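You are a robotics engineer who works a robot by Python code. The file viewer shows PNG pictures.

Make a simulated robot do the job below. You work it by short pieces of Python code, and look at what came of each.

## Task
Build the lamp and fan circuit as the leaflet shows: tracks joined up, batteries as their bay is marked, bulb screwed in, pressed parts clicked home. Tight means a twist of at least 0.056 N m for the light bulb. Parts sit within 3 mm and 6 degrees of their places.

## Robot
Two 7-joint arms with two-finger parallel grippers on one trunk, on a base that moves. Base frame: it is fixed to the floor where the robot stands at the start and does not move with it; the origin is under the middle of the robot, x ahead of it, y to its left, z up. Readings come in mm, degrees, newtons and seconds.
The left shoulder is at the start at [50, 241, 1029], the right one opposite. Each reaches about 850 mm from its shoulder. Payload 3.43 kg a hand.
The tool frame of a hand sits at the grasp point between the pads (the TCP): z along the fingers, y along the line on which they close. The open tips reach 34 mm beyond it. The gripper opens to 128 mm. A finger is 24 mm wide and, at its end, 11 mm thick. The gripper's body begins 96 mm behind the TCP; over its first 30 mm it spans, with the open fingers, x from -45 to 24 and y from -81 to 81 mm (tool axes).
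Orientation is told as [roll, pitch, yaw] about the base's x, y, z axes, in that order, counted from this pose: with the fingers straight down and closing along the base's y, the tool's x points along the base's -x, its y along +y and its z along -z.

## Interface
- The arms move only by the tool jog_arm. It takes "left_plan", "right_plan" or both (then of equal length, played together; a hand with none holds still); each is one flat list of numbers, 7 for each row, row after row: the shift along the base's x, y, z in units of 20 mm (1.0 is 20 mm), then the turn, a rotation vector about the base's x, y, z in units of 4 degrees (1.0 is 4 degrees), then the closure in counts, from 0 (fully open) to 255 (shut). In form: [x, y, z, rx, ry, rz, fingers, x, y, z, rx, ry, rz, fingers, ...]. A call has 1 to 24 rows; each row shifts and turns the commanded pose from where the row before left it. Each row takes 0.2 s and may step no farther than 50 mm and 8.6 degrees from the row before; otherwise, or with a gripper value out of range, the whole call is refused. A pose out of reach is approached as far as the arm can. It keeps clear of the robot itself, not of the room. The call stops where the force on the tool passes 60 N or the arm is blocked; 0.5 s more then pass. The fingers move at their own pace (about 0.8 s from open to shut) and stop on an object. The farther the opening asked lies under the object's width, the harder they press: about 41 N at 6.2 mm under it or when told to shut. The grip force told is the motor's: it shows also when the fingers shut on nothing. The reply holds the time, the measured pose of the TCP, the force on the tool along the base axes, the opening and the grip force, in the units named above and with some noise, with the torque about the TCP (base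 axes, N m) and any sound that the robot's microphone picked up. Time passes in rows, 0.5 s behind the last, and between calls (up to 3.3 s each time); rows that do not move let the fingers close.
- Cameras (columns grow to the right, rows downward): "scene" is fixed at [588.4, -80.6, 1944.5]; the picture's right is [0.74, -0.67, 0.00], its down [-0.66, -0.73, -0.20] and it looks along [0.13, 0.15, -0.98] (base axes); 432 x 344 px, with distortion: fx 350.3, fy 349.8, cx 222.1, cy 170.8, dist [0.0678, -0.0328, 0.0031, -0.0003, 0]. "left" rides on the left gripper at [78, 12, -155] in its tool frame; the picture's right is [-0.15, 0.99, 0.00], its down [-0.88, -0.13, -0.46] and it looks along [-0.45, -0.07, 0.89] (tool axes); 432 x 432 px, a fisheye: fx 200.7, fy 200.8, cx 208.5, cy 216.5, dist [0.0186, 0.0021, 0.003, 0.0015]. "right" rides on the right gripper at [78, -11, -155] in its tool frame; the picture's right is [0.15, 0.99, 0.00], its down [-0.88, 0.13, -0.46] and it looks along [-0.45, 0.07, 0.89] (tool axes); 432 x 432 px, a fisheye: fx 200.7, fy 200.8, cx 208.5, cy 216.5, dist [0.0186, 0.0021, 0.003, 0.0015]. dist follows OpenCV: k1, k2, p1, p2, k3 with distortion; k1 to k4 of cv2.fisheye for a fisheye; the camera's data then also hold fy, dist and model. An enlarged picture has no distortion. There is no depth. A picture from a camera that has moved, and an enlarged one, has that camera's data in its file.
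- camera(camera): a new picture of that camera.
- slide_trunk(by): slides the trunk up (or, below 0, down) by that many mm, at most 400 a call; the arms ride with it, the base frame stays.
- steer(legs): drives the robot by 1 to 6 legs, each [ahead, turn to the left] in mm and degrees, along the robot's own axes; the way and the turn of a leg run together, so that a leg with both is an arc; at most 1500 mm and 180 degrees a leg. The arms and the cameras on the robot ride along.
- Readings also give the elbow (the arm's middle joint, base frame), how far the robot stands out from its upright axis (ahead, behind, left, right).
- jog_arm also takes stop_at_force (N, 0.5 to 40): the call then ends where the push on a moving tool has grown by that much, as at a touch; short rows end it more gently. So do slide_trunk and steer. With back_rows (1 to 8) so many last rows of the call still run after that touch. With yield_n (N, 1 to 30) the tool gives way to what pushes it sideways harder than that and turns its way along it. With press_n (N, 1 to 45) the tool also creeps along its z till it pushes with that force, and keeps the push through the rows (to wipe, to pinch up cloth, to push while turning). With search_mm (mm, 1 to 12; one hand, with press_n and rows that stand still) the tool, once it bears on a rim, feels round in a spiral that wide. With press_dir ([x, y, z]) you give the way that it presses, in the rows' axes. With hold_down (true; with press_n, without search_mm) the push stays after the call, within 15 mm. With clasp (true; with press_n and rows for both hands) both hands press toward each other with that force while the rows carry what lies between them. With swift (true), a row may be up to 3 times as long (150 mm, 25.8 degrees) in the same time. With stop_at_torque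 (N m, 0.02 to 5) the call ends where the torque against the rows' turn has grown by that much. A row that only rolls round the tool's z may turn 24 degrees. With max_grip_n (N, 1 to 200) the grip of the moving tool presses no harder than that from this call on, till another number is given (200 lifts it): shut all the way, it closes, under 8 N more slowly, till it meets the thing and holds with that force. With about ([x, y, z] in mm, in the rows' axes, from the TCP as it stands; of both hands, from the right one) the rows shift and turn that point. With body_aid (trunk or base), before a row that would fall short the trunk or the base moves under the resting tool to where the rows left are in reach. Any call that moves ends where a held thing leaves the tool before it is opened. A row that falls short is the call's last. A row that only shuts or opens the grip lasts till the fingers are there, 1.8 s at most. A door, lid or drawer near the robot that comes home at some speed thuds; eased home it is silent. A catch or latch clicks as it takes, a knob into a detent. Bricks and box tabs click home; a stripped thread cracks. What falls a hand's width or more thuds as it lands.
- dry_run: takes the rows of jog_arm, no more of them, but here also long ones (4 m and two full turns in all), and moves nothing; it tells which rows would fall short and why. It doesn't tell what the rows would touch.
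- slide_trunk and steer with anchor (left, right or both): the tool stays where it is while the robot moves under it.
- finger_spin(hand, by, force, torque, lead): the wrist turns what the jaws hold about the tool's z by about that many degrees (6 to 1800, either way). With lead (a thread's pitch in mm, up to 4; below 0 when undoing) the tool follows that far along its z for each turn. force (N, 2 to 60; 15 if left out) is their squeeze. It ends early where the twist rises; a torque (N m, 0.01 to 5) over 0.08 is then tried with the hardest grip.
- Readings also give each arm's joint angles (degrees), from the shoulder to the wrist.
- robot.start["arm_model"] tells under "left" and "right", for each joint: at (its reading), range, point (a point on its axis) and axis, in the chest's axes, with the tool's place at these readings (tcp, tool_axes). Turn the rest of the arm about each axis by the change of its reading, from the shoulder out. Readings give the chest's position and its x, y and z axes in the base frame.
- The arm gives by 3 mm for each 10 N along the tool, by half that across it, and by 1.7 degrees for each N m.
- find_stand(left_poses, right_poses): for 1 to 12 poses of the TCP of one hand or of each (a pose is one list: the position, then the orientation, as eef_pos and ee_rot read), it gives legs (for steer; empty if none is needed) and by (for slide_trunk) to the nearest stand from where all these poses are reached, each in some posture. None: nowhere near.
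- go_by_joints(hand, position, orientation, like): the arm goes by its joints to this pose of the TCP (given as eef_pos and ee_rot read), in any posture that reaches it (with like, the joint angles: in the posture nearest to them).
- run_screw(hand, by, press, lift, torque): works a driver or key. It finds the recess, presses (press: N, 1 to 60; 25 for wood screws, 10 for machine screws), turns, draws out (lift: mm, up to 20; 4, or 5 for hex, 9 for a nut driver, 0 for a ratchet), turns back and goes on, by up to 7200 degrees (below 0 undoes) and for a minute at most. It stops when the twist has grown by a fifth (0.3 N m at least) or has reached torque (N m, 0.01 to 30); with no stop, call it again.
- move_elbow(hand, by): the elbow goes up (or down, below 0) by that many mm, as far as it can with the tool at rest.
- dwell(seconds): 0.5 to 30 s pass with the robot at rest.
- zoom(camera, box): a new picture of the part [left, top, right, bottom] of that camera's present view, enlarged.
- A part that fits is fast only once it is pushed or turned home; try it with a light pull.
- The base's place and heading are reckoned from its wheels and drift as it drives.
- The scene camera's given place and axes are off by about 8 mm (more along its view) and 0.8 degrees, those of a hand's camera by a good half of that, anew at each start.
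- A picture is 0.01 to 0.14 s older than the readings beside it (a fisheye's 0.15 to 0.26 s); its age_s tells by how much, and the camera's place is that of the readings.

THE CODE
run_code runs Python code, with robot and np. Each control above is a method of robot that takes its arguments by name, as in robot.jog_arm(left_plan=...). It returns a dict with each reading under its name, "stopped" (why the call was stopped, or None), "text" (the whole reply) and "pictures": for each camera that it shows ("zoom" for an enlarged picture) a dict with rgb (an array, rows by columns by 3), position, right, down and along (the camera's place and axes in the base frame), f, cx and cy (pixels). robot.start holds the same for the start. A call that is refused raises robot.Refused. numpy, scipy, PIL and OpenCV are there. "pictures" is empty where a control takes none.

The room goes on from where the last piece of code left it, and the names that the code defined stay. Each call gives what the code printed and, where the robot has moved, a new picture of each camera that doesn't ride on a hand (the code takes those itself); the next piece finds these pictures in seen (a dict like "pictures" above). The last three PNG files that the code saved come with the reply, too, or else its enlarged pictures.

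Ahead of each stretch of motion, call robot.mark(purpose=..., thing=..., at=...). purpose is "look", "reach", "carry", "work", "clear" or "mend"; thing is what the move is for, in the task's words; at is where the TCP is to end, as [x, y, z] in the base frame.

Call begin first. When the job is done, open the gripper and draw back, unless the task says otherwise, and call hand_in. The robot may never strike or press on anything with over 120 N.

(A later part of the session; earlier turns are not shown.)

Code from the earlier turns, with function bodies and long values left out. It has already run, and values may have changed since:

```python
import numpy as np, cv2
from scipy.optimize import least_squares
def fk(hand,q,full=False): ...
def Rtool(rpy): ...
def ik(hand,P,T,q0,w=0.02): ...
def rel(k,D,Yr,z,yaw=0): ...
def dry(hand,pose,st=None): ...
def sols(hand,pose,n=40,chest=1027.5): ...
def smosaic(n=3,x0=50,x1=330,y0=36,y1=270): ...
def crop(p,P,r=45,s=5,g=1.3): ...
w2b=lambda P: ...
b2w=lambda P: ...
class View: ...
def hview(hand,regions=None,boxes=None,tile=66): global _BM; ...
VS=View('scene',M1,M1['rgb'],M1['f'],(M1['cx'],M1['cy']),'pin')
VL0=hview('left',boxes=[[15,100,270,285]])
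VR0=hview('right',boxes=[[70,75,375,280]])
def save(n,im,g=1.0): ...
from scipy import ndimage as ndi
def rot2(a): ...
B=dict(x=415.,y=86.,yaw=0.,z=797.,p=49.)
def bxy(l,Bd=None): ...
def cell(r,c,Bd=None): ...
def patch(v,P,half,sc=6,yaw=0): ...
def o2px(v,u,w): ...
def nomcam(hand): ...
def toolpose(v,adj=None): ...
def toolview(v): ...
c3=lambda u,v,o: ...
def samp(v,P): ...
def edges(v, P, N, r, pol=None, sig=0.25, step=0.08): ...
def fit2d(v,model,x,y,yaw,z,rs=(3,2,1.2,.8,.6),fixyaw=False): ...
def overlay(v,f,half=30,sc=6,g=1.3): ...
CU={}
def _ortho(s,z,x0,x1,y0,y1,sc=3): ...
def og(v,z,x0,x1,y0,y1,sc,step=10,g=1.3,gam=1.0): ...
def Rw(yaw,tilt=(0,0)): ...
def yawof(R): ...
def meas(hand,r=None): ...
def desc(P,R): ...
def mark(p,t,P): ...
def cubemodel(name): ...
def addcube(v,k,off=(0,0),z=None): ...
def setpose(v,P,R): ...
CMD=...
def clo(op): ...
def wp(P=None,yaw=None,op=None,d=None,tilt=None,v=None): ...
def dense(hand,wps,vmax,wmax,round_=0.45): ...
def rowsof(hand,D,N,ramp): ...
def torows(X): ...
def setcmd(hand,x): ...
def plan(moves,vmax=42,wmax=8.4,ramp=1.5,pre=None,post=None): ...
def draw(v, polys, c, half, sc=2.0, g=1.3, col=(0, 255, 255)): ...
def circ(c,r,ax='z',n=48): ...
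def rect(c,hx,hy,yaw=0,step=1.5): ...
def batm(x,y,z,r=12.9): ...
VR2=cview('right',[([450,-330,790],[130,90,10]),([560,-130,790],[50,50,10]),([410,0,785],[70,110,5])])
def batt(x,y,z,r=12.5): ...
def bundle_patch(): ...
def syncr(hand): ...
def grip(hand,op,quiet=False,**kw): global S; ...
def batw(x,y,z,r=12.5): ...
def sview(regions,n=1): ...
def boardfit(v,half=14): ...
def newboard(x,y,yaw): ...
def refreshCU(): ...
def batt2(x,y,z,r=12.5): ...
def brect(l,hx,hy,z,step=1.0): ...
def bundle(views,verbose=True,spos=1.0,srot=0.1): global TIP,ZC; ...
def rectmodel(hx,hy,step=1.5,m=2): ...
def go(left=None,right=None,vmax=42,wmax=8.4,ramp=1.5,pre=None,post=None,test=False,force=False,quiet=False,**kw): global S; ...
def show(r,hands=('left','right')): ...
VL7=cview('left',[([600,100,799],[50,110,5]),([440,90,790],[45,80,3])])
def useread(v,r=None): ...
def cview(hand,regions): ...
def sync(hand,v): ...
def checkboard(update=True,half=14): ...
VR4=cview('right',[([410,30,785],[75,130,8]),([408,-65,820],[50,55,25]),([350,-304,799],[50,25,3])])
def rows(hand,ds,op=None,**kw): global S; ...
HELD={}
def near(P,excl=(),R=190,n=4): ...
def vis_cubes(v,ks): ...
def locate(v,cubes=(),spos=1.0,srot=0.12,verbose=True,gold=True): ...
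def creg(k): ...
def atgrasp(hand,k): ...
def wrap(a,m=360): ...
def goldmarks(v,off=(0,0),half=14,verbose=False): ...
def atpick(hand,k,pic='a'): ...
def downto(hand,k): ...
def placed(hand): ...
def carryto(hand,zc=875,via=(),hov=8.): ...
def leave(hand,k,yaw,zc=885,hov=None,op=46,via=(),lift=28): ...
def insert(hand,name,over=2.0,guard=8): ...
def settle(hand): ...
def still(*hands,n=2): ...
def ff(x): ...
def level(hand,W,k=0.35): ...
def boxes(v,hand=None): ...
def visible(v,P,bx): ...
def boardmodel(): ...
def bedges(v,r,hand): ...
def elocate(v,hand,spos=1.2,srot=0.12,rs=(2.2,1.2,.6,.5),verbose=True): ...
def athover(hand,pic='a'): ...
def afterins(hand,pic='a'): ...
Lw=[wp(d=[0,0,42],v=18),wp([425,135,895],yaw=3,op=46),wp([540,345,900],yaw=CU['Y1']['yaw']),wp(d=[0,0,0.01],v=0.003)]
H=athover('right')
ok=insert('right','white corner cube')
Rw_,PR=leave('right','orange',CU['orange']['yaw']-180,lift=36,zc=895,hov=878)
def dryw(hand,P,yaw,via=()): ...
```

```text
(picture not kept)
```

```python
mark('reach','orange motor cube',PR)
r=go(right=level('right',Rw_),pre={'right':38},post=still('right',n=1))
checkboard()
f=atpick('right','orange','a')
```

```text
t 111.7 stopped: None
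  right [ 446.96 -393.1   878.  ] yaw -76.40 tilt(-0.17,-0.14) F [-0.   0.2  0.2] M [-0.04 -0.04  0.  ] open 45.6 grip 0.1 q [ 112.   68. -102.   97.  -81.   97.  -74.]
board [411.41  90.82  -1.51] 3 0.03 was [411.43  90.84  -1.53]
locate: gold 0 ['pink', 'Y3', 'orange'] rms 0.87 [ 446.68 -393.65  878.93] yaw -76.87 tilt(-0.10,-0.18) | adj [ 0.15  0.58  1.25  0.01  0.   -0.54]
orange seen at [-0.02  0.14 -0.05] 0.79
at 112 s; pictures: scene, a.png
```

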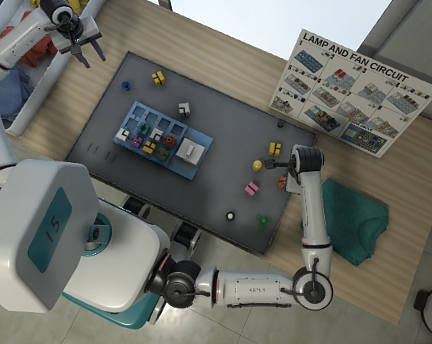

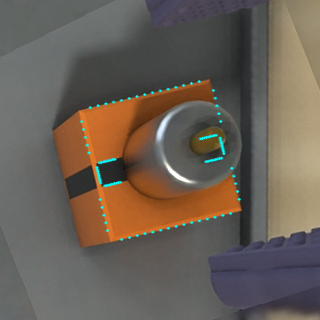

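```python
Rw_,PR=downto('right','orange');mark('reach','orange motor cube',PR)
r=go(right=Rw_,post={'right':[0]})
assert 31<r['right_opening']<35
v=atgrasp('right','orange');sync('right',v)
save('a',draw(v,[],[447,-394,800],40,1.2))
mark('carry','orange motor cube',[450,-340,895])
r=go(right=[wp(d=[0,0,40],v=22),wp([450,-375,895],yaw=-70)],quiet=True)
before={hd:meas(hd) for hd in ('left','right')}
S=robot.steer(legs=[[0,5]]);show(S);print(S['robot x, y, heading'],b2w(S['chest position']),S['chest axes'])
```

```text
t 114.2 stopped: None
  right [ 446.25 -394.32  816.3 ] yaw -76.40 tilt(-0.07,-0.12) F [ 0.6 -0.2  0.4] M [ 0.    0.   -0.01] open 32.9 grip 41.1 q [ 105.   69. -105.  100.  -85.   88.  -74.]
locate: gold 0 ['pink', 'Y3'] rms 0.22 [ 446.19 -393.04  816.33] yaw -76.52 tilt(0.02,-0.13) | adj [ 0.25  0.9   0.35  0.04 -0.01 -0.09]
in hand {'k': 'orange', 'p': array([ 0.09100081, -0.03801615, 16.92216179]), 'dyaw': np.float64(180.10382312016316)} 0.55 [-0.07  0.07 -0.1 ]
t 116.7 stopped: None
  left [508.1  390.29 899.3 ] yaw 57.40 tilt(0.39,-0.13) F [ 0.3 -0.3  0.2] M [-0.05  0.03  0.01] open 44.4 grip 0.1 q [ 102.   49.  -90.   75.  -85.  100. -101.]
  right [ 481.11 -333.83  895.2 ] yaw -65.00 tilt(0.04,-0.09) F [ 0.6  0.2 -1.1] M [-0.01 -0.01 -0.03] open 32.9 grip 41.0 q [111.  65. -99.  97. -80.  99. -78.]
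[319.7, 117.2, 27.2] [   1.00110095   -0.19441422 1031.7       ] [[0.8906, 0.4549, 0.0], [-0.4549, 0.8906, 0.0001], [0.0001, 0.0, 1.0]]
at 117 s; pictures: scene, a.png
```

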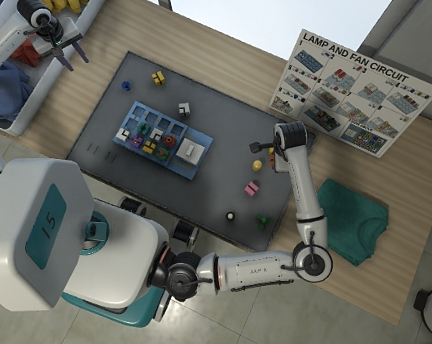

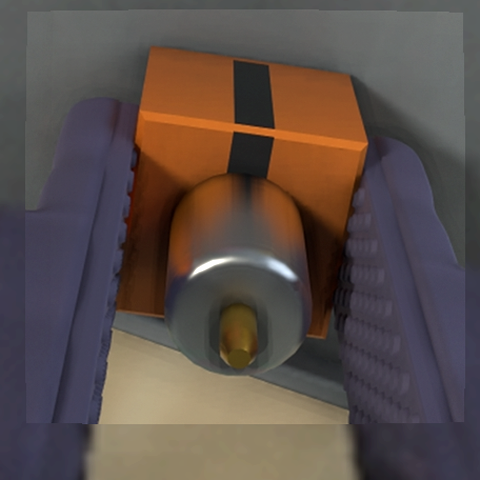

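```python
vl=cview('left',[creg('Y1'),creg('W2'),([B['x'],B['y'],790],[70,95,3])]);vr=cview('right',[creg('Y3'),creg('pink'),([B['x'],B['y'],790],[70,95,3])])
print(desc(*vl.read));locate(vl,vis_cubes(vl,['Y1','W2']),spos=3,srot=.3);elocate(vl,'left',spos=3,srot=.3,rs=(1.2,.6,.5))
print(desc(*vr.read));locate(vr,vis_cubes(vr,['Y3','pink']),spos=3,srot=.3)
save('a',cv2.resize(np.hstack([vl.raw,vr.raw]),None,fx=1.5,fy=1.5))
```

```text
[508.74 391.25 899.65] yaw 57.41 tilt(0.37,-0.12)
locate: gold 2 ['Y1'] rms 0.53 [506.29 391.63 899.99] yaw 57.55 tilt(0.55,-0.13) | adj [-2.8   0.27  0.17 -0.01 -0.19  0.14]
elocate: n 13 inl 1.00 [507.32 391.25 900.08] yaw 57.38 tilt(0.31,-0.13) | adj [-1.29  0.05  0.48 -0.01  0.06 -0.02] sd [1.44 1.58 1.92]
[ 480.81 -334.19  895.68] yaw -64.99 tilt(0.06,-0.13)
locate: gold 0 ['Y3', 'pink'] rms 0.04 [ 481.51 -332.84  896.03] yaw -64.91 tilt(0.08,-0.08) | adj [ 0.55  1.16  0.39  0.05 -0.02  0.08]
at 117 s; pictures: a.png
```

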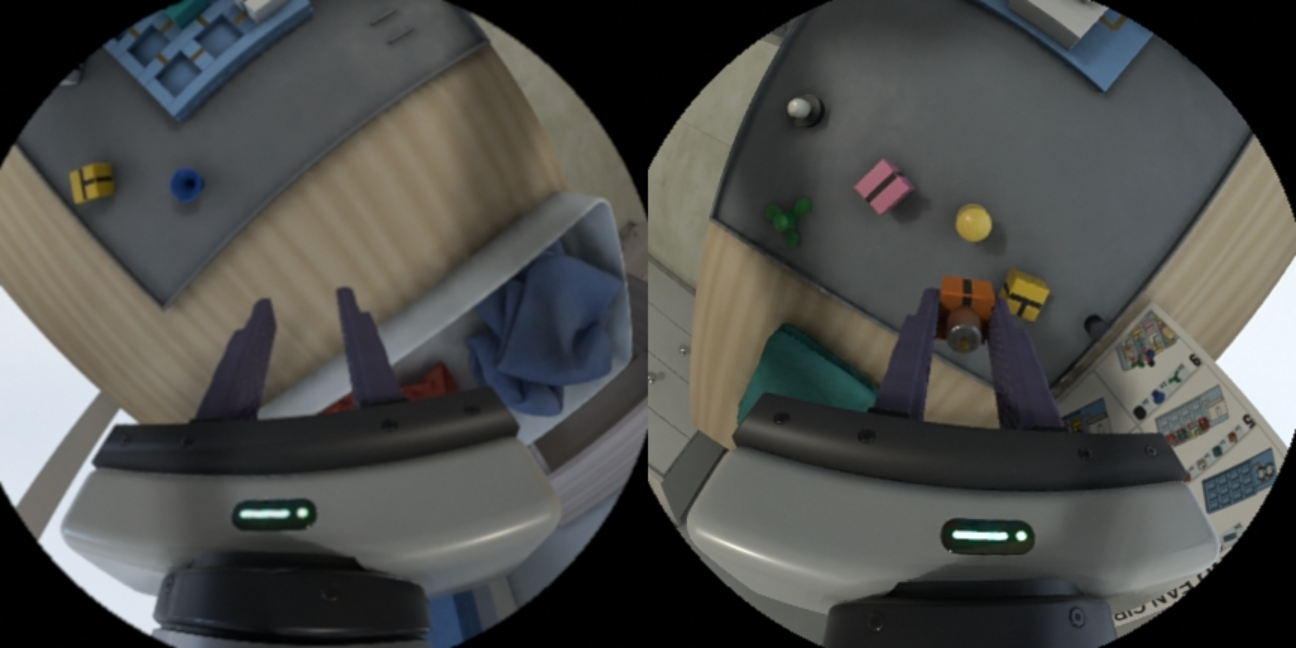

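```python
sync('left',vl);sync('right',vr);print(CMD)
Rw_,PR=carryto('right',zc=895);Rw_=Rw_[2:]
go(right=level('right',Rw_),post=still('right'),test=True)
mark('carry','orange motor cube',PR)
r=go(right=Rw_,post=still('right'))
H=athover('right')
```

```text
{'left': {'P': array([507.32243608, 391.24634039, 900.07508074]), 'yaw': np.float64(57.38108635275485), 'tilt': array([-0.12968099, -0.31242781]), 'op': 46.0}, 'right': {'P': array([ 481.50795114, -332.83977133,  896.02851975]), 'yaw': np.float64(-64.91237189484579), 'tilt': array([-0.07838733, -0.08350366]), 'op': 0.0}}
19 rows: every row is in reach
t 120.6 stopped: None
  right [414.86 164.26 848.8 ] yaw -1.50 tilt(-0.10,0.10) F [-0.1  0.1 -0.6] M [-0.02 -0.   -0.03] open 32.9 grip 40.7 q [101. -11. -94.  67. -78.  88. -96.]
elocate: n 300 inl 0.89 [413.53 164.66 848.59] yaw -1.63 tilt(-0.08,0.12) | adj [-0.86  0.42  0.77 -0.01 -0.01 -0.09] sd [0.23 0.26 0.2 ]
in hand now [-0.28 -0.3  -0.88] was [ 0.09 -0.04 16.92] 0.55 [-0.47  0.06  0.23] | bottom [413.73 164.46 797.87] err [-0.3   1.35] yaw err 0.87
at 121 s; pictures: scene, a.png
```

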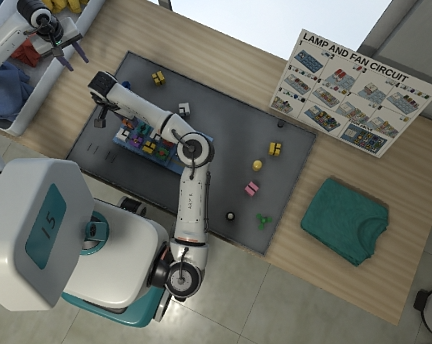

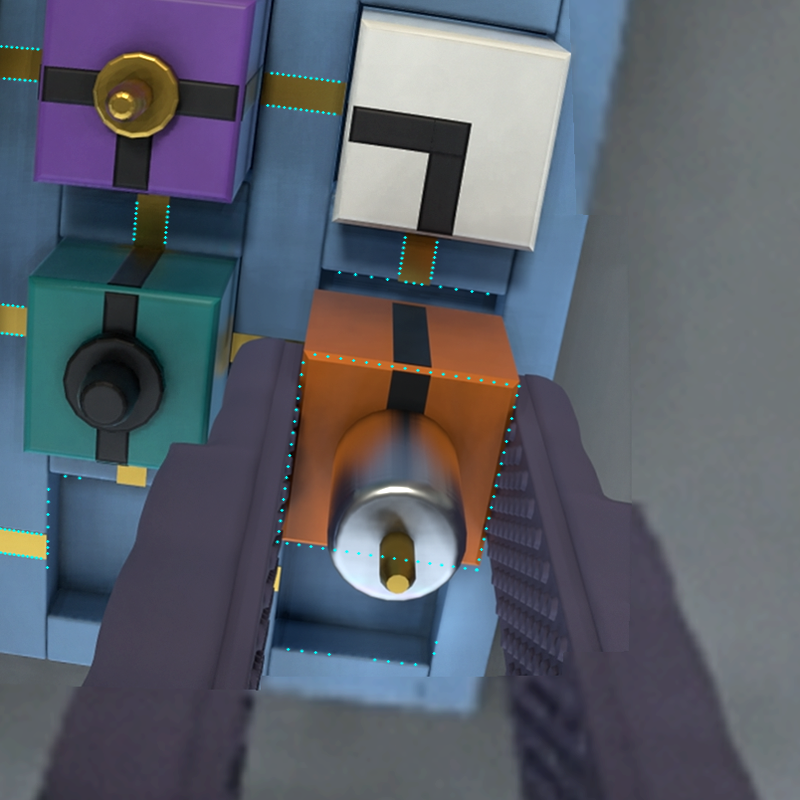

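```python
H['eyaw']=0.1;H['err']=np.array([-0.2,1.2])
ok=insert('right','orange motor cube');v=afterins('right')
```

```text
t 122.1 stopped: None
  right [414.01 167.21 828.4 ] yaw -1.50 tilt(0.10,-0.00) F [-0.8 -0.7  3.6] M [-0.06  0.01 -0.01] open 32.9 grip 40.9 q [ 99. -12. -95.  67. -79.  87. -95.]
dropped 20.4 of 20.3
elocate: n 261 inl 0.86 [413.89 166.59 828.41] yaw -1.64 tilt(0.04,-0.16) | adj [-0.12  0.37 -0.15 -0.2   0.09 -0.17] sd [0.2  0.22 0.19]
top [413.81 166.51 811.48] off [0.37 0.7 ] height over seat -0.08
at 122 s; pictures: scene, a.png
```

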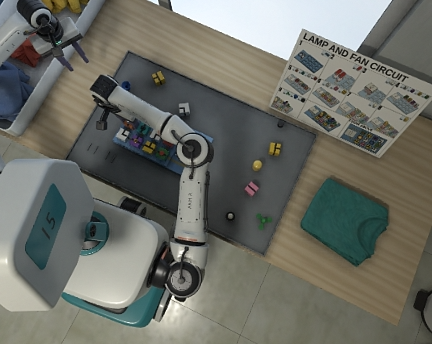

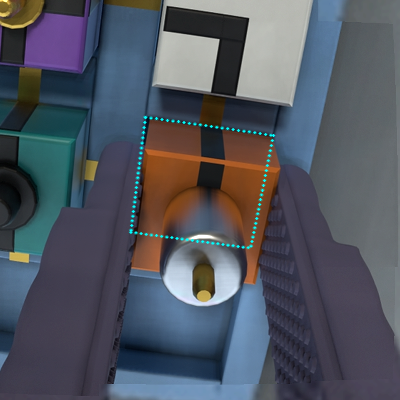

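```python
settle('right')
Rw_,PR=leave('right','Y3',CU['Y3']['yaw']-180,lift=64,zc=905);Rw_[0]['v']=24
c=CU['Y1'];PL=np.array([c['x'],c['y'],856])
Lw=[wp(d=[2,-6,0],v=1.0),wp([PL[0]-3,PL[1]+8,880],yaw=c['yaw']),wp(PL,v=16)]
go(left=level('left',Lw),right=level('right',Rw_),pre={'right':38},post=still('right'),test=True)
mark('reach','yellow T cube',PR)
r=go(left=Lw,right=Rw_,pre={'right':38},post=still('right'))
f=atpick('right','Y3','a');f=atpick('left','Y1','b')
```

```text
23 rows: every row is in reach
t 127.8 stopped: None
  left [604.41 158.4  855.  ] yaw 52.90 tilt(0.12,0.16) F [ 0.5 -0.  -0.1] M [-0.01  0.   -0.01] open 44.4 grip 0.0 q [ 96.   8. -90.  43. -86.  94. -96.]
  right [ 541.9 -317.9  855.4] yaw 13.60 tilt(-0.12,0.07) F [-0.2  0.  -0.3] M [0.01 0.02 0.02] open 45.7 grip 0.2 q [  98.   56.  -92.   84.  -86.   95. -160.]
locate: gold 0 ['pink', 'Y3'] rms 0.13 [ 540.36 -317.76  854.63] yaw 13.60 tilt(-0.10,0.12) | adj [-1.16 -0.17 -0.51 -0.01  0.07 -0.01]
Y3 seen at [ 0.04  0.02 -0.  ] 0.93
locate: gold 0 ['W2', 'Y1'] rms 0.09 [605.16 157.7  855.73] yaw 52.93 tilt(0.14,0.09) | adj [-0.33 -0.86  0.29 -0.05  0.02 -0.02]
Y1 seen at [-0.01  0.    0.01] 0.94
at 128 s; pictures: scene, a.png, b.png
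```

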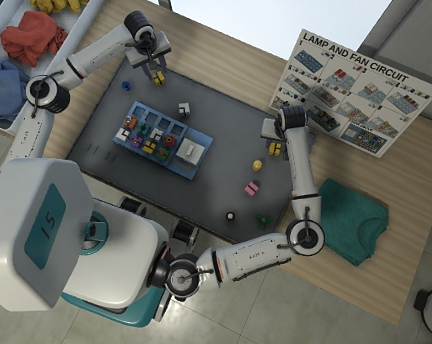

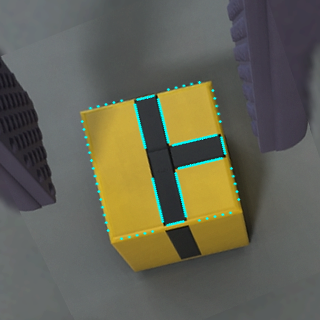

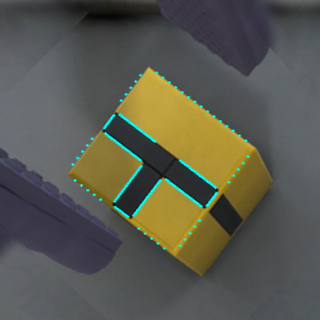

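```python
def checkboard(update=True,rs=(2.2,1.2,.6,.5)):
    v=sview([([B['x'],B['y'],790],[70,95,3])]);old=np.array([B['x'],B['y'],B['yaw']])
    for r in rs:
        P,N,d,s=bedges(v,r,None);l=P[:,:2]-[B['x'],B['y']];A=np.c_[N[:,:2],(l[:,0]*N[:,1]-l[:,1]*N[:,0])*np.pi/180];w0=np.minimum(s/40,1);w=w0
        for it in range(8): sol=np.linalg.lstsq(A*w[:,None],d*w,rcond=None)[0];e=d-A@sol;w=w0/np.sqrt(1+(e/(r/4))**2)**1.5
        B['x']+=sol[0];B['y']+=sol[1];B['yaw']+=sol[2]
    new=np.array([B['x'],B['y'],B['yaw']]);inl=(np.abs(e)<.25).mean();B.update(zip(['x','y','yaw'],old))
    print('board',new.round(2),'n',len(P),'inl %.2f'%inl,'was',old.round(2))
    if update and inl>.6 and (np.linalg.norm(new[:2]-old[:2])>.3 or abs(new[2]-old[2])>.15): newboard(*new);print('  updated')
    return v
checkboard()
Lw,PL=downto('left','Y1');Rw_,PR=downto('right','Y3');mark('reach','yellow T cube',PR)
r=go(left=Lw,right=Rw_,post={'left':[0],'right':[0]})
assert 31<r['left_opening']<35 and 31<r['right_opening']<35
v=atgrasp('left','Y1');sync('left',v)
v=atgrasp('right','Y3');sync('right',v)
Rw_,PR=carryto('right',zc=884);go(right=level('right',Rw_),post=still('right'),test=True);mark('carry','yellow T cube',PR)
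r=go(right=Rw_,post=still('right'))
H=athover('right')
```

```text
board [411.37  90.78  -1.54] n 460 inl 0.95 was [411.43  90.84  -1.53]
t 130.1 stopped: None
  left [605.61 159.21 817.8 ] yaw 52.80 tilt(0.12,0.16) F [ 1.   0.4 -0.1] M [ 0.01  0.01 -0.01] open 32.9 grip 40.8 q [ 92.   9. -91.  45. -88.  91. -96.]
  right [ 541.02 -318.73  818.9 ] yaw 13.10 tilt(-0.05,0.19) F [-0.6  0.4 -0.6] M [-0.03 -0.02 -0.03] open 32.8 grip 41.1 q [  95.   56.  -93.   85.  -87.   91. -160.]
locate: gold 4 ['W2'] rms 0.77 [604.3  159.93 816.94] yaw 52.88 tilt(0.17,0.17) | adj [-1.62 -0.37 -0.76  0.05  0.   -0.03]
in hand {'k': 'Y1', 'p': array([-0.02888392, -0.1353321 , 17.53901952]), 'dyaw': np.float64(-0.05781081366983187)} 0.8 [-0.02  0.07  0.15]
locate: gold 3 ['pink'] rms 0.15 [ 540.18 -317.73  818.81] yaw 13.10 tilt(-0.03,0.14) | adj [-0.54  0.57 -0.66 -0.09  0.03  0.01]
in hand {'k': 'Y3', 'p': array([-0.40330517, -0.06140697, 19.40686974]), 'dyaw': np.float64(179.7881424148376)} 0.89 [-0.16  0.1   0.23]
20 rows: every row is in reach
t 134.2 stopped: None
  right [459.23  16.04 848.8 ] yaw -91.20 tilt(0.11,0.40) F [ 0.2 -0.3 -0.4] M [ 0.    0.   -0.01] open 32.8 grip 41.2 q [103.  15. -97.  89. -78.  87. -12.]
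elocate: n 464 inl 0.96 [458.91  15.91 849.59] yaw -91.28 tilt(0.13,0.27) | adj [ 0.76  0.97  0.77 -0.07 -0.01 -0.06] sd [0.27 0.24 0.08]
in hand now [-0.46 -0.06 -0.  ] was [-0.4  -0.06 19.41] 0.84 [-0.17  0.09  0.25] | bottom [458.96  15.7  796.38] err [ 0.45 -1.17] yaw err -0.03
at 134 s; pictures: scene, a.png
```

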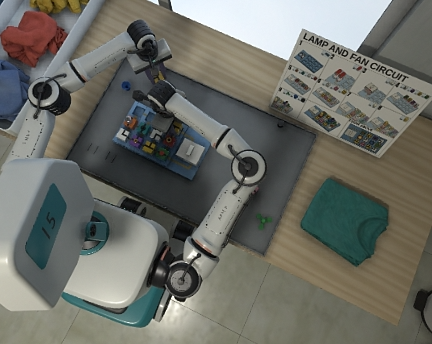

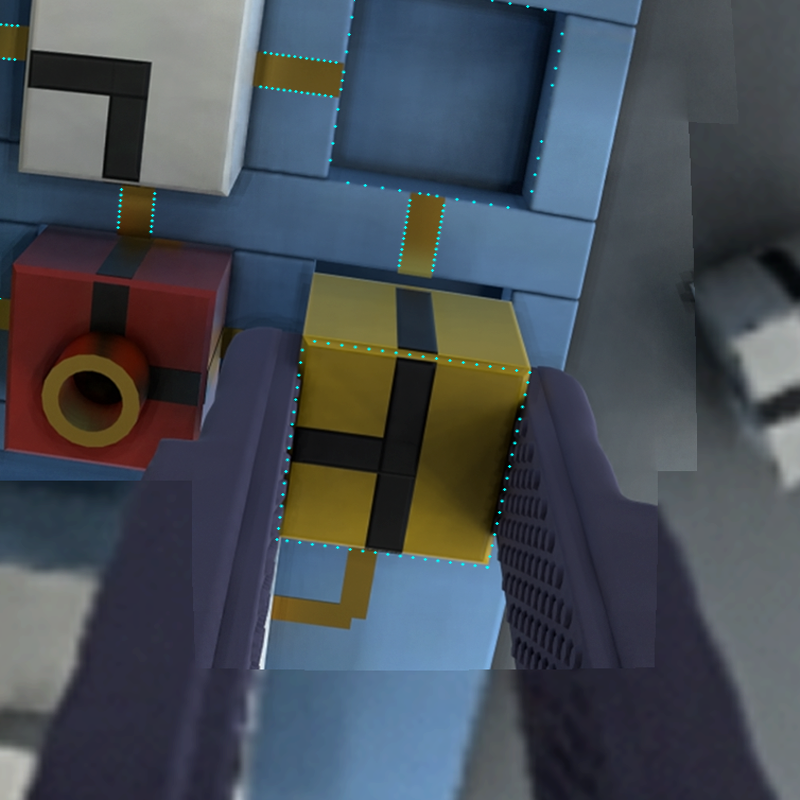

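```python
ok=insert('right','yellow T cube');v=afterins('right','b')
assert ok
settle('right')
Rw_,PR=leave('right','pink',CU['pink']['yaw']-180,lift=34,zc=888)
Lw,PL=carryto('left',zc=874);Lw=[wp(d=[0,0,3],v=1.2)]+Lw
go(left=level('left',Lw),right=level('right',Rw_),pre={'right':38},post=still('right'),test=True);mark('carry','yellow T cube',PL)
r=go(left=Lw,right=Rw_,pre={'right':38},post=still('right'))
H=athover('left')
```

```text
t 135.7 stopped: None
  right [460.44  14.25 830.3 ] yaw -91.20 tilt(-0.10,0.20) F [ 0.1 -0.6  5. ] M [-0.04  0.03 -0.01] open 32.8 grip 41.2 q [101.  15. -98.  89. -79.  85. -12.]
dropped 18.5 of 18.8
elocate: n 448 inl 0.95 [459.16  15.19 830.48] yaw -91.20 tilt(0.17,0.25) | adj [-1.12  1.03 -0.11  0.12 -0.2   0.02] sd [0.23 0.2  0.07]
top [459.15  14.87 811.07] off [-0.26  0.34] height over seat -0.50
17 rows: every row is in reach
t 140.1 stopped: None
  left [461.83 114.09 850.2 ] yaw 88.40 tilt(0.19,-0.31) F [-0.3  0.3 -0.6] M [ 0.02 -0.04  0.03] open 32.9 grip 41.5 q [ 97.  24. -89.  92. -84.  93. -28.]
  right [ 378.81 -303.65  856.8 ] yaw -107.20 tilt(-0.07,0.13) F [0.5 0.2 0. ] M [ 0.03 -0.01 -0.02] open 45.8 grip 0.0 q [106.  77. -95. 124. -81.  97. -21.]
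elocate: n 320 inl 0.95 [462.27 115.27 849.86] yaw 88.46 tilt(0.24,-0.18) | adj [-0.74 -0.59 -0.18  0.02 -0.07  0.06] sd [0.32 0.24 0.12]
in hand now [-0.01 -0.16  0.06] was [-0.03 -0.14 17.54] 0.85 [-0.06  0.07  0.16] | bottom [462.65 115.12 798.53] err [-0.57 -0.62] yaw err 0.01
at 140 s; pictures: scene, b.png, a.png
```

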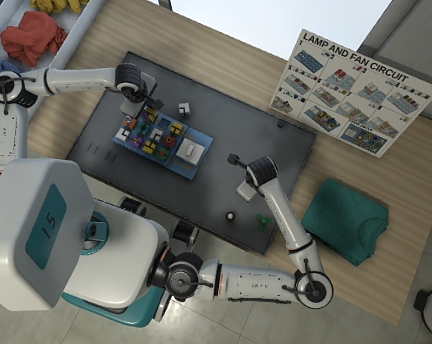

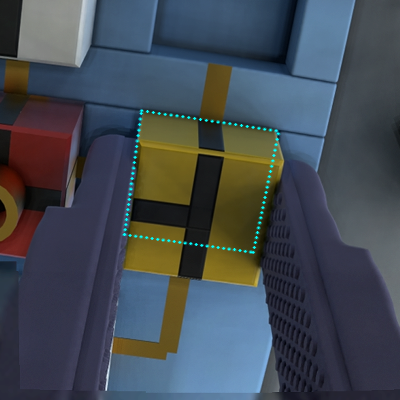

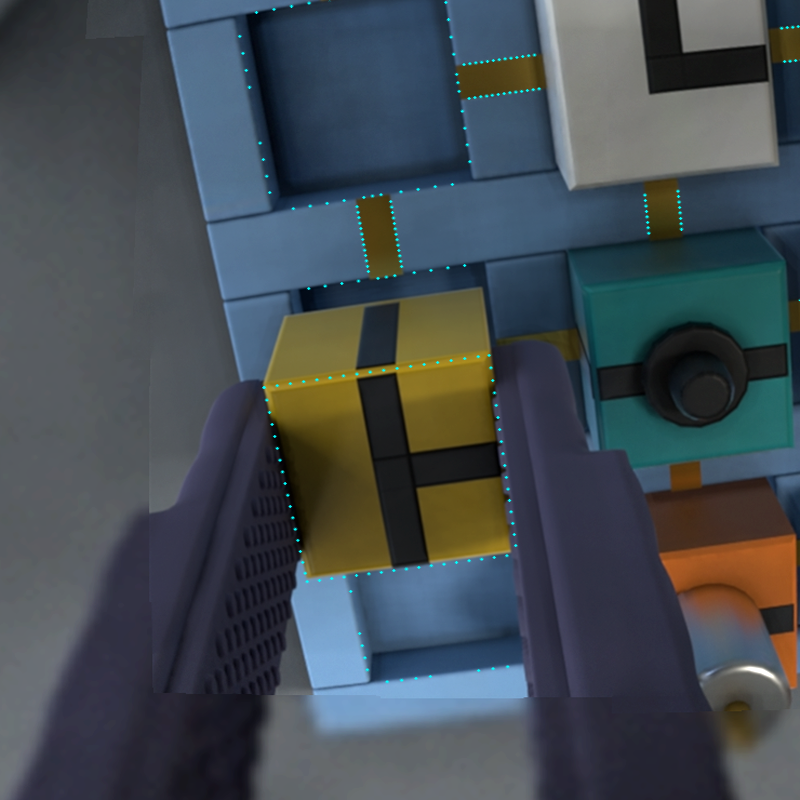

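```python
ok=insert('left','yellow T cube');v=afterins('left','b')
assert ok
settle('left')
f=atpick('right','pink',None)
Lw,PL=leave('left','W2',CU['W2']['yaw'],lift=40,zc=882);Rw_,PR=downto('right','pink')
mark('reach','white corner cube',PL)
r=go(left=level('left',Lw),right=Rw_,pre={'left':38},post={'right':[0]})
checkboard()
v=atgrasp('right','pink');sync('right',v)
f=atpick('left','W2','a')
```

```text
t 141.6 stopped: None
  left [462.8  114.88 828.4 ] yaw 88.40 tilt(0.19,-0.21) F [-0.3 -0.1  6.3] M [0.12 0.07 0.01] open 32.9 grip 41.0 q [ 95.  24. -90.  93. -86.  91. -28.]
dropped 21.8 of 21.0
elocate: n 310 inl 0.94 [461.83 114.63 829.16] yaw 88.41 tilt(0.31,-0.14) | adj [-1.6  -0.96 -0.09  0.07 -0.15  0.01] sd [0.26 0.2  0.11]
top [462.06 114.62 811.62] off [-0.02  0.12] height over seat 0.05
locate: gold 0 ['pink'] rms 0.07 [ 378.84 -303.33  856.55] yaw -107.14 tilt(0.04,0.12) | adj [ 0.21  0.48 -0.19  0.03 -0.01  0.  ]
pink seen at [-0.01 -0.02  0.12] 0.89
t 146.1 stopped: None
  left [538.84  24.35 854.7 ] yaw 122.40 tilt(0.19,-0.12) F [-0.5 -0.8 -0.6] M [-0.07 -0.   -0.03] open 45.4 grip 0.0 q [ 97.   0. -90.  57. -84.  93.  -6.]
  right [ 382.47 -302.88  817.7 ] yaw -107.10 tilt(-0.07,0.12) F [-0.8  0.5 -0.1] M [0.01 0.01 0.01] open 32.9 grip 40.8 q [101.  77. -98. 125. -86.  91. -21.]
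board [411.33  90.76  -1.49] n 353 inl 0.92 was [411.43  90.84  -1.53]
locate: gold 0 [] rms 0.00 [ 381.46 -303.17  817.96] yaw -107.14 tilt(-0.11,0.07) | adj [0. 0. 0. 0. 0. 0.]
in hand {'k': 'pink', 'p': array([-0.8461461 , -0.03912418, 18.55660046]), 'dyaw': np.float64(179.88052771586035)} 0.81 [0.01 0.09 0.27]
locate: gold 0 ['W2'] rms 0.06 [539.29  25.55 854.59] yaw 122.33 tilt(0.22,-0.12) | adj [ 0.33  0.35  0.08  0.02 -0.02 -0.01]
W2 seen at [-0.01 -0.01  0.03] 0.87
at 146 s; pictures: scene, b.png, a.png
```

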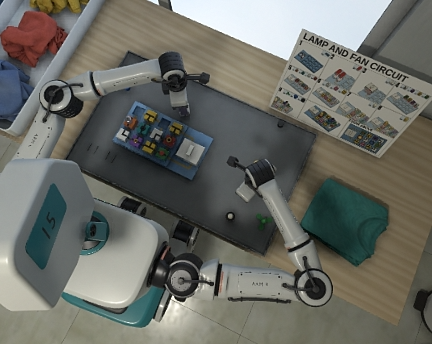

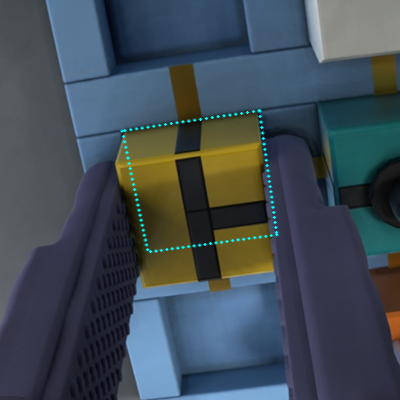

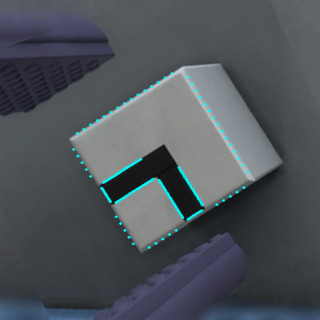

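```python
HELD['right']['p']=np.array([-0.65,-0.04,18.1])
Lw,PL=downto('left','W2');mark('reach','white corner cube',PL)
r=go(left=Lw,post={'left':[0]})
assert 31<r['left_opening']<35
v=atgrasp('left','W2');sync('left',v)
Lw,PL=carryto('left',zc=874);mark('carry','white corner cube',PL)
r=go(left=level('left',Lw),post=still('left'))
H=athover('left')
```

```text
t 148.5 stopped: None
  left [539.57  29.03 816.3 ] yaw 122.40 tilt(0.19,-0.12) F [-0.1 -0.1  0.6] M [ 0.05 -0.02  0.04] open 32.7 grip 41.0 q [ 94.   1. -92.  59. -86.  90.  -5.]
locate: gold 1 [] rms 0.07 [538.3   27.83 816.9 ] yaw 122.37 tilt(0.20,-0.15) | adj [-0.84 -1.02 -0.02 -0.04  0.04  0.05]
in hand {'k': 'W2', 'p': array([ 1.74139506, -0.07891353, 17.50498663]), 'dyaw': np.float64(-0.025661622134606432)} 0.74 [-0.01  0.05  0.08]
t 151.4 stopped: None
  left [462.34 161.44 848.7 ] yaw 178.50 tilt(-0.00,-0.10) F [ 0.2  0.  -0.1] M [-0.03 -0.03  0.  ] open 32.7 grip 41.1 q [ 99.  31. -93.  95. -82.  91.  57.]
elocate: n 145 inl 0.97 [462.82 162.15 849.31] yaw 178.36 tilt(-0.06,-0.20) | adj [-0.14  0.23  0.76 -0.05  0.04 -0.15] sd [0.31 0.43 0.46]
in hand now [ 1.77 -0.08 -0.07] was [ 1.74 -0.08 17.5 ] 0.76 [-0.3   0.07  0.08] | bottom [464.54 162.   798.  ] err [-1.12  2.48] yaw err 0.21
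at 151 s; pictures: scene, a.png
```

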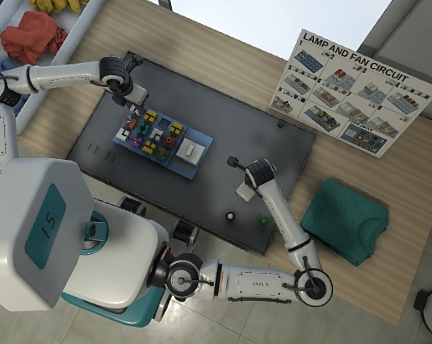

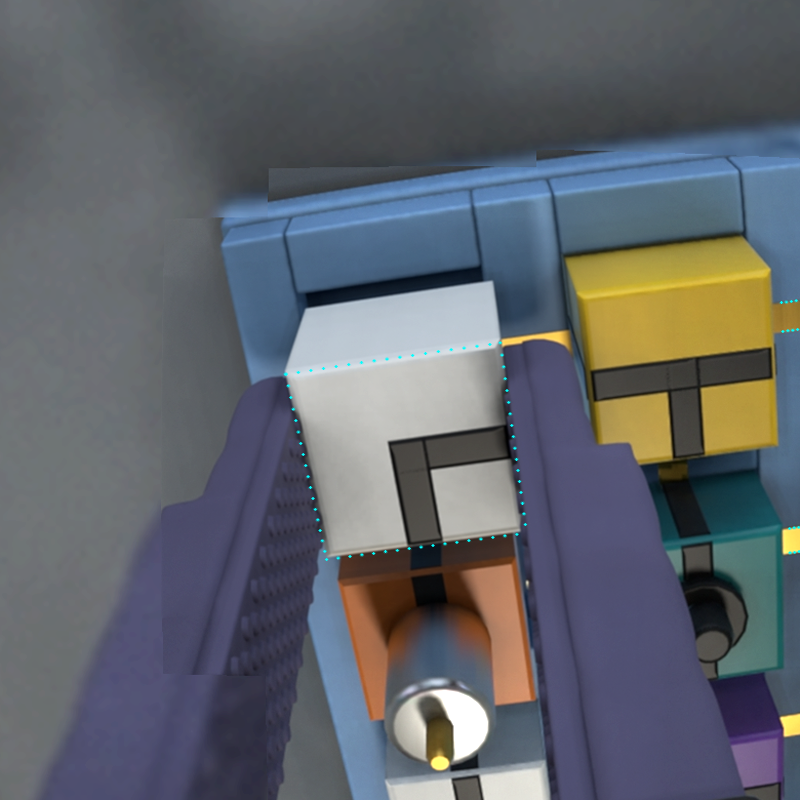

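```python
v=H['v'];tc=cell(2,3)
save('a',draw(v,[rect(np.r_[tc,B['z']],17.55,17.55,B['yaw']),rect(np.r_[cell(2,2),B['z']],17.55,17.55,B['yaw']),brect([50,50],3,7.5,B['z'])],np.r_[tc+[12,-12],792],42,2))
P=np.c_[bxy([[67.55,75+s] for s in (-14,-10,-6,-2,2,6,10,14)]),np.full(8,B['z'])];print(edges(v,P,np.tile([1.,0,0],(8,1)),1.0))
P=np.c_[bxy([[s,57.45] for s in np.arange(64,78,2.)]),np.full(7,B['z'])];print(edges(v,P,np.tile([0,1.,0],(7,1)),1.0))
P=np.c_[bxy([[s,92.55] for s in np.arange(64,78,2.)]),np.full(7,B['z'])];print(edges(v,P,np.tile([0,1.,0],(7,1)),1.0))
```

```text
(array([0.44843359, 0.45567095, 0.45133653, 0.4673417 , 0.46988663, 0.47996587, 0.46881598, 0.47013936]), array([133.21918, 139.8966 , 141.06674, 143.16312, 146.20345, 153.04883, 155.05156, 169.34029], dtype=float32))
(array([-0.96      , -0.18244057, -0.35972844, -0.61759476, -0.59733688, -0.62555081, -0.63833402]), array([  4.1941695, 106.95081  , 104.232216 ,  73.126366 ,  76.58858  ,  77.087    ,  80.666435 ], dtype=float32))
(array([-0.88261773,  0.11502898,  0.00888552, -0.58909501, -0.62322537, -0.59756429, -0.62639676]), array([141.03372 ,  46.73661 ,  72.7904  ,  72.79252 ,  72.130974,  75.65428 ,  76.79028 ], dtype=float32))
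at 151 s; pictures: a.png
```

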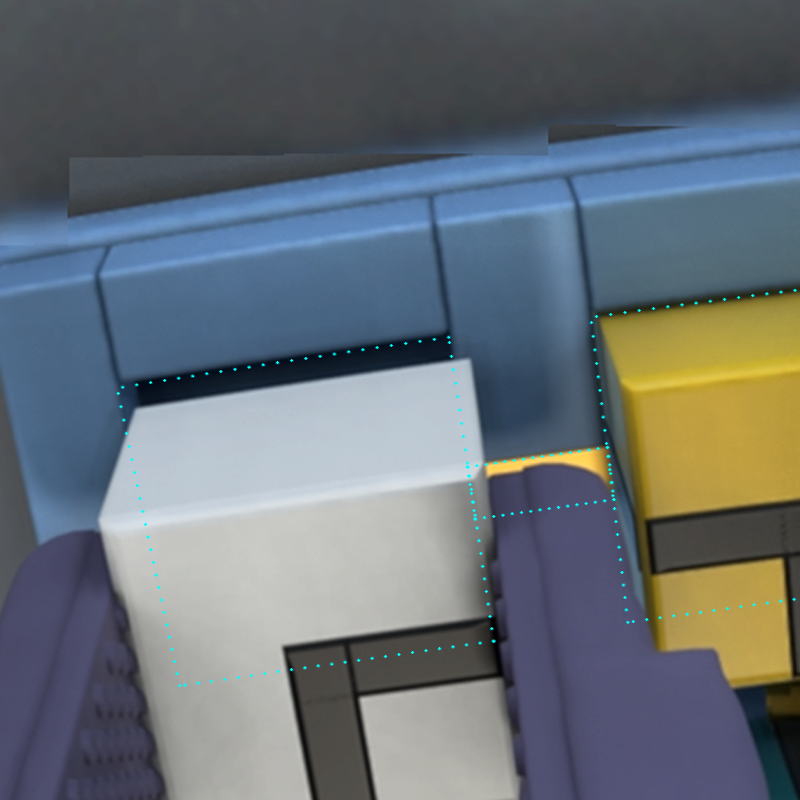

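```python
H['err']=np.array([-0.95,2.4]);GAIN=0.95
ok=insert('left','white corner cube');v=afterins('left')
```

```text
t 152.9 stopped: None
  left [461.85 164.99 828.9 ] yaw 178.50 tilt(0.10,-0.10) F [-1.3  0.8  3.3] M [ 0.    0.   -0.01] open 32.7 grip 41.1 q [ 97.  32. -94.  96. -84.  89.  58.]
dropped 19.8 of 20.4
elocate: n 125 inl 0.94 [461.62 164.73 830.09] yaw 178.39 tilt(0.00,-0.13) | adj [-0.2  -0.27  1.09 -0.06  0.01 -0.14] sd [0.36 0.42 0.45]
top [463.36 164.72 812.58] off [-0.06  0.24] height over seat 1.01
at 153 s; pictures: scene, a.png
```

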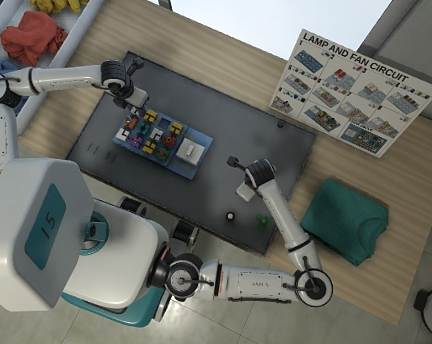

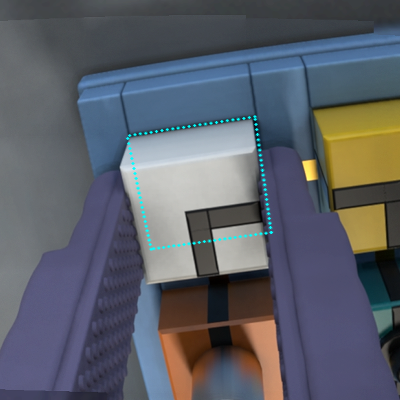

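```python
settle('left')
Lw=[wp(d=[0,0,34],v=16),wp([475,180,885],op=46),wp([532,300,885]),wp(d=[0,0,0.01],v=0.002)]
Rw_,PR=carryto('right',zc=890)
go(left=Lw,right=level('right',Rw_),pre={'left':38},post=still('right'),test=True);mark('carry','pink cube',PR)
r=go(left=Lw,right=Rw_,pre={'left':38},post=still('right'))
H=athover('right')
```

```text
19 rows: every row is in reach
t 157.5 stopped: None
  left [532.95 300.66 884.9 ] yaw 178.40 tilt(0.19,-0.21) F [-0.3  0.   0.5] M [-0.02  0.01  0.04] open 45.8 grip 0.1 q [101.  38. -91.  74. -83.  97.  30.]
  right [458.58  66.35 848.5 ] yaw -91.30 tilt(-0.10,-0.20) F [-0.2  0.2 -0.1] M [-0.05 -0.03 -0.02] open 32.9 grip 40.6 q [101.   6. -94.  79. -79.  89. -11.]
elocate: n 228 inl 1.00 [459.88  66.49 848.24] yaw -91.31 tilt(-0.01,-0.26) | adj [ 1.67  1.12 -0.19 -0.03 -0.06 -0.03] sd [0.35 0.26 0.14]
in hand now [-0.4  -0.09  0.  ] was [-0.65 -0.04 18.1 ] 0.9 [-0.15  0.08  0.  ] | bottom [459.78  65.86 796.35] err [ 0.97 -1.34] yaw err -0.11
at 158 s; pictures: scene, a.png
```

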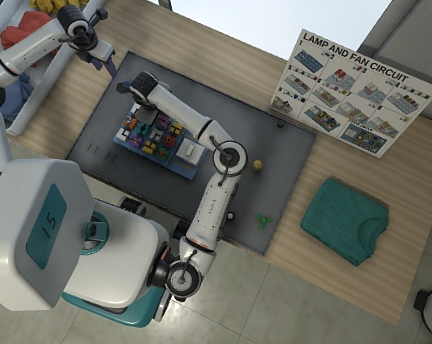

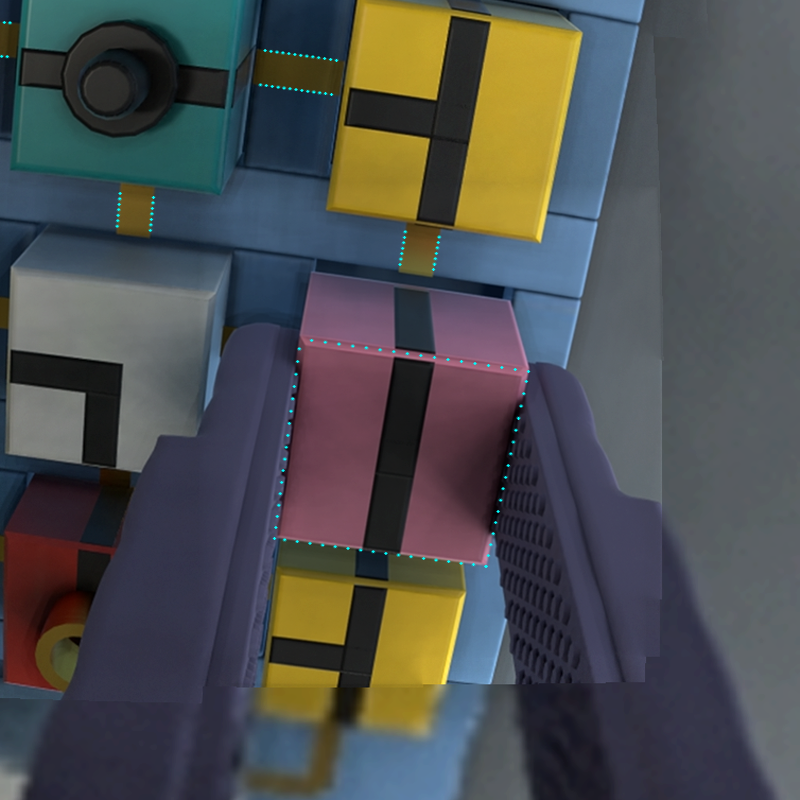

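```python
GAIN=0.9
ok=insert('right','pink cube');v=afterins('right','b')
assert ok
settle('right')
BULB=np.array([267,-278,790.])
vb=cview('right',[(BULB,[25,25,25])])
save('a',np.vstack([np.hstack([draw(u,[],BULB,30,1.2,1.6) for u in (VS,VR0,VL0)]),np.hstack([draw(u,[],BULB,30,1.2,1.6) for u in (VR2,VR4,vb)])]))
```

```text
t 158.9 stopped: None
  right [462.54  64.94 830.3 ] yaw -91.30 tilt(-0.10,-0.20) F [ 0.2 -0.7  4.3] M [0.01 0.02 0.01] open 32.9 grip 41.0 q [ 99.   6. -96.  79. -80.  87. -11.]
dropped 18.2 of 18.8
elocate: n 222 inl 1.00 [461.3   65.7  829.41] yaw -91.31 tilt(-0.06,-0.23) | adj [ 0.14  0.91 -1.27 -0.07  0.01 -0.01] sd [0.31 0.22 0.13]
top [461.23  64.98 811.31] off [0.48 0.46] height over seat -0.26
at 159 s; pictures: scene, b.png, a.png
```

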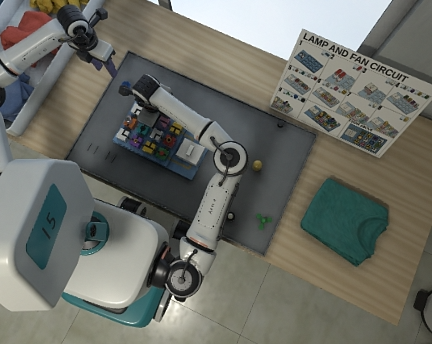

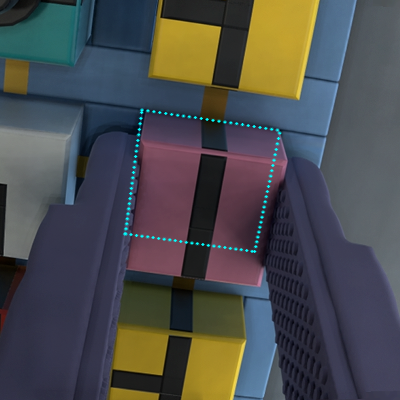

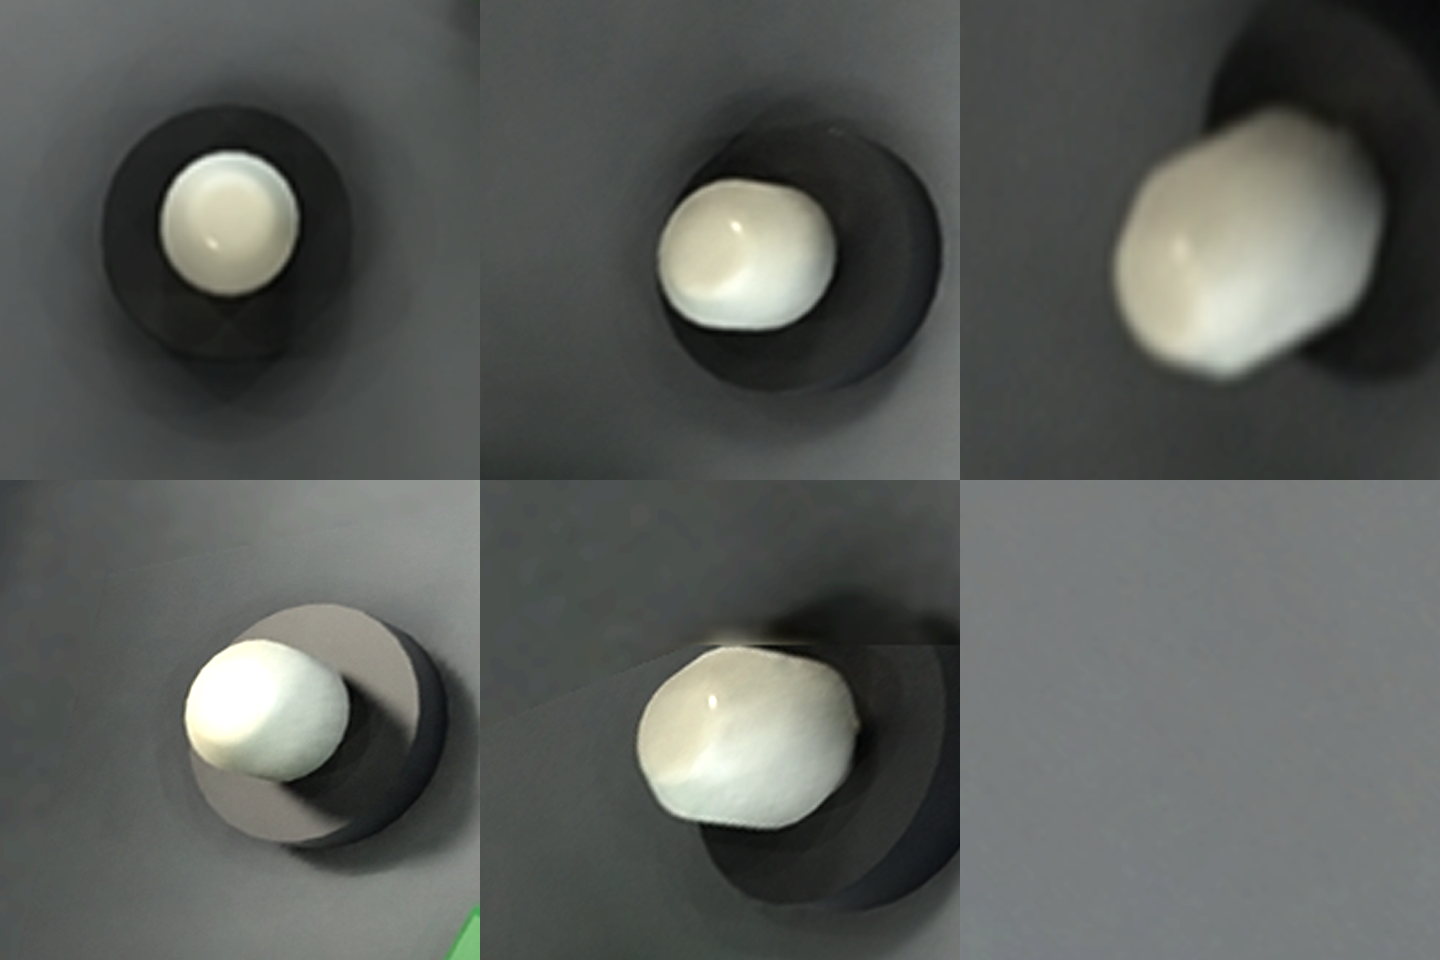

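```python
DIRS=np.stack([np.cos(np.linspace(0,2*np.pi,48,endpoint=False)),np.sin(np.linspace(0,2*np.pi,48,endpoint=False))],1)
def blob(v,c,half,test):
    u0=np.round(v.proj(c)).astype(int);n=int(np.linalg.norm(v.proj(np.array(c)+[0,half,0])-v.proj(np.array(c)-[0,half,0]))/2)+4
    im=cv2.resize(v.img[u0[1]-n:u0[1]+n+1,u0[0]-n:u0[0]+n+1],None,fx=3,fy=3,interpolation=cv2.INTER_CUBIC).astype(np.float32)
    m=ndi.binary_opening(test(cv2.GaussianBlur(im,(0,0),1.5)),iterations=2);lab,k=ndi.label(m);sz=ndi.sum(m,lab,range(1,k+1));cm=np.array(ndi.center_of_mass(m,lab,range(1,k+1)));d=np.linalg.norm(cm-3*n,axis=1)
    j=np.argmax(sz/(1+(d/(1.5*n))**4))+1;yy,xx=np.nonzero(lab==j);pts=np.c_[(xx+.5)/3-.5+u0[0]-n,(yy+.5)/3-.5+u0[1]-n];return (pts@DIRS.T).max(0)
def revfit(obs,x,y,prof,prior=3.0,fixed=False):
    p0=np.r_[x,y,np.ravel(prof)]
    def f(p):
        pr=p[2:].reshape(-1,2);R=np.concatenate([circ([p[0],p[1],z],r,n=64) for z,r in pr])
        return np.concatenate([(v.proj(R)@DIRS.T).max(0)-s for v,s in obs]+[(p[2:]-p0[2:])/(0.003 if fixed else prior)])
    s=least_squares(f,p0,loss='soft_l1',f_scale=.7);return s.x[:2].round(2),s.x[2:].reshape(-1,2).round(1),round(float(np.sqrt((s.fun[:48*len(obs)]**2).mean())),2)
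def rings(c,prof): return [circ([c[0],c[1],z],r) for z,r in prof]
white=lambda im:im[...,0]>0.5*(np.percentile(im[...,0],97)+np.percentile(im[...,0],40))
obs=[(u,blob(u,BULB,24,lambda im:im[...,0]>np.median(im[...,0])*1.0+22)) for u in (VS,VR0,VL0)]
bulb=revfit(obs,267,-278,[(780,5.5),(784,8.7),(792,8.7),(797,5.5)]);print('bulb',bulb)
yel=lambda im:(im[...,0]-im[...,2])>35
SH=np.array([462,-288,788.]);obs=[(u,blob(u,SH,38,yel)) for u in (VS,VR0,VL0,VR2)]
shade=revfit(obs,462,-288,[(766,14),(800,14),(805,9)]);print('shade',shade)
blue=lambda im:(im[...,2]-im[...,0])>0.45*im[...,2]
HO=np.array([531,249,780.]);vh=cview('left',[(HO,[25,25,20]),([B['x'],B['y'],800],[70,95,3])]);elocate(vh,'left')
obs=[(u,blob(u,HO,30,blue)) for u in (VS,VL0,vh)]
horn=revfit(obs,531,249,[(766,8.5),(790,15.5)]);print('horn',horn)
KN=np.array([634,-297,776.]);obs=[(u,blob(u,KN,16,lambda im:im[...,1]<np.percentile(im[...,1],80)*0.7)) for u in (VS,)]
save('a',np.vstack([np.hstack([draw(u,rings(*bulb[:2]),BULB,25,.9,1.6) for u in (VS,VR0,VL0,VR2)]),np.hstack([draw(u,rings(*shade[:2]),SH,35,.9,1.3) for u in (VS,VR0,VL0,VR2)]),np.hstack([draw(u,rings(*horn[:2]),HO,28,.9,1.6) for u in (VS,VL0,vh,VL7)])]))
```

```text
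bulb (array([ 268.92, -275.61]), array([[779.8,   5.6],
       [783.2,   8.5],
       [794.3,   8.2],
       [797.9,   6.2]]), 0.67)
shade (array([ 461.05, -286.72]), array([[765.9,  13.9],
       [808. ,  14.2],
       [805. ,   9. ]]), 0.4)
elocate: n 5 inl 1.00 [531.98 301.55 885.52] yaw 178.43 tilt(0.17,-0.11) | adj [ 0.13  0.32 -0.44  0.03 -0.02 -0.01] sd [0.82 0.94 0.91]
horn (array([531.17, 250.32]), array([[765.6,   9.8],
       [790.6,  16. ]]), 0.54)
at 159 s; pictures: a.png
```

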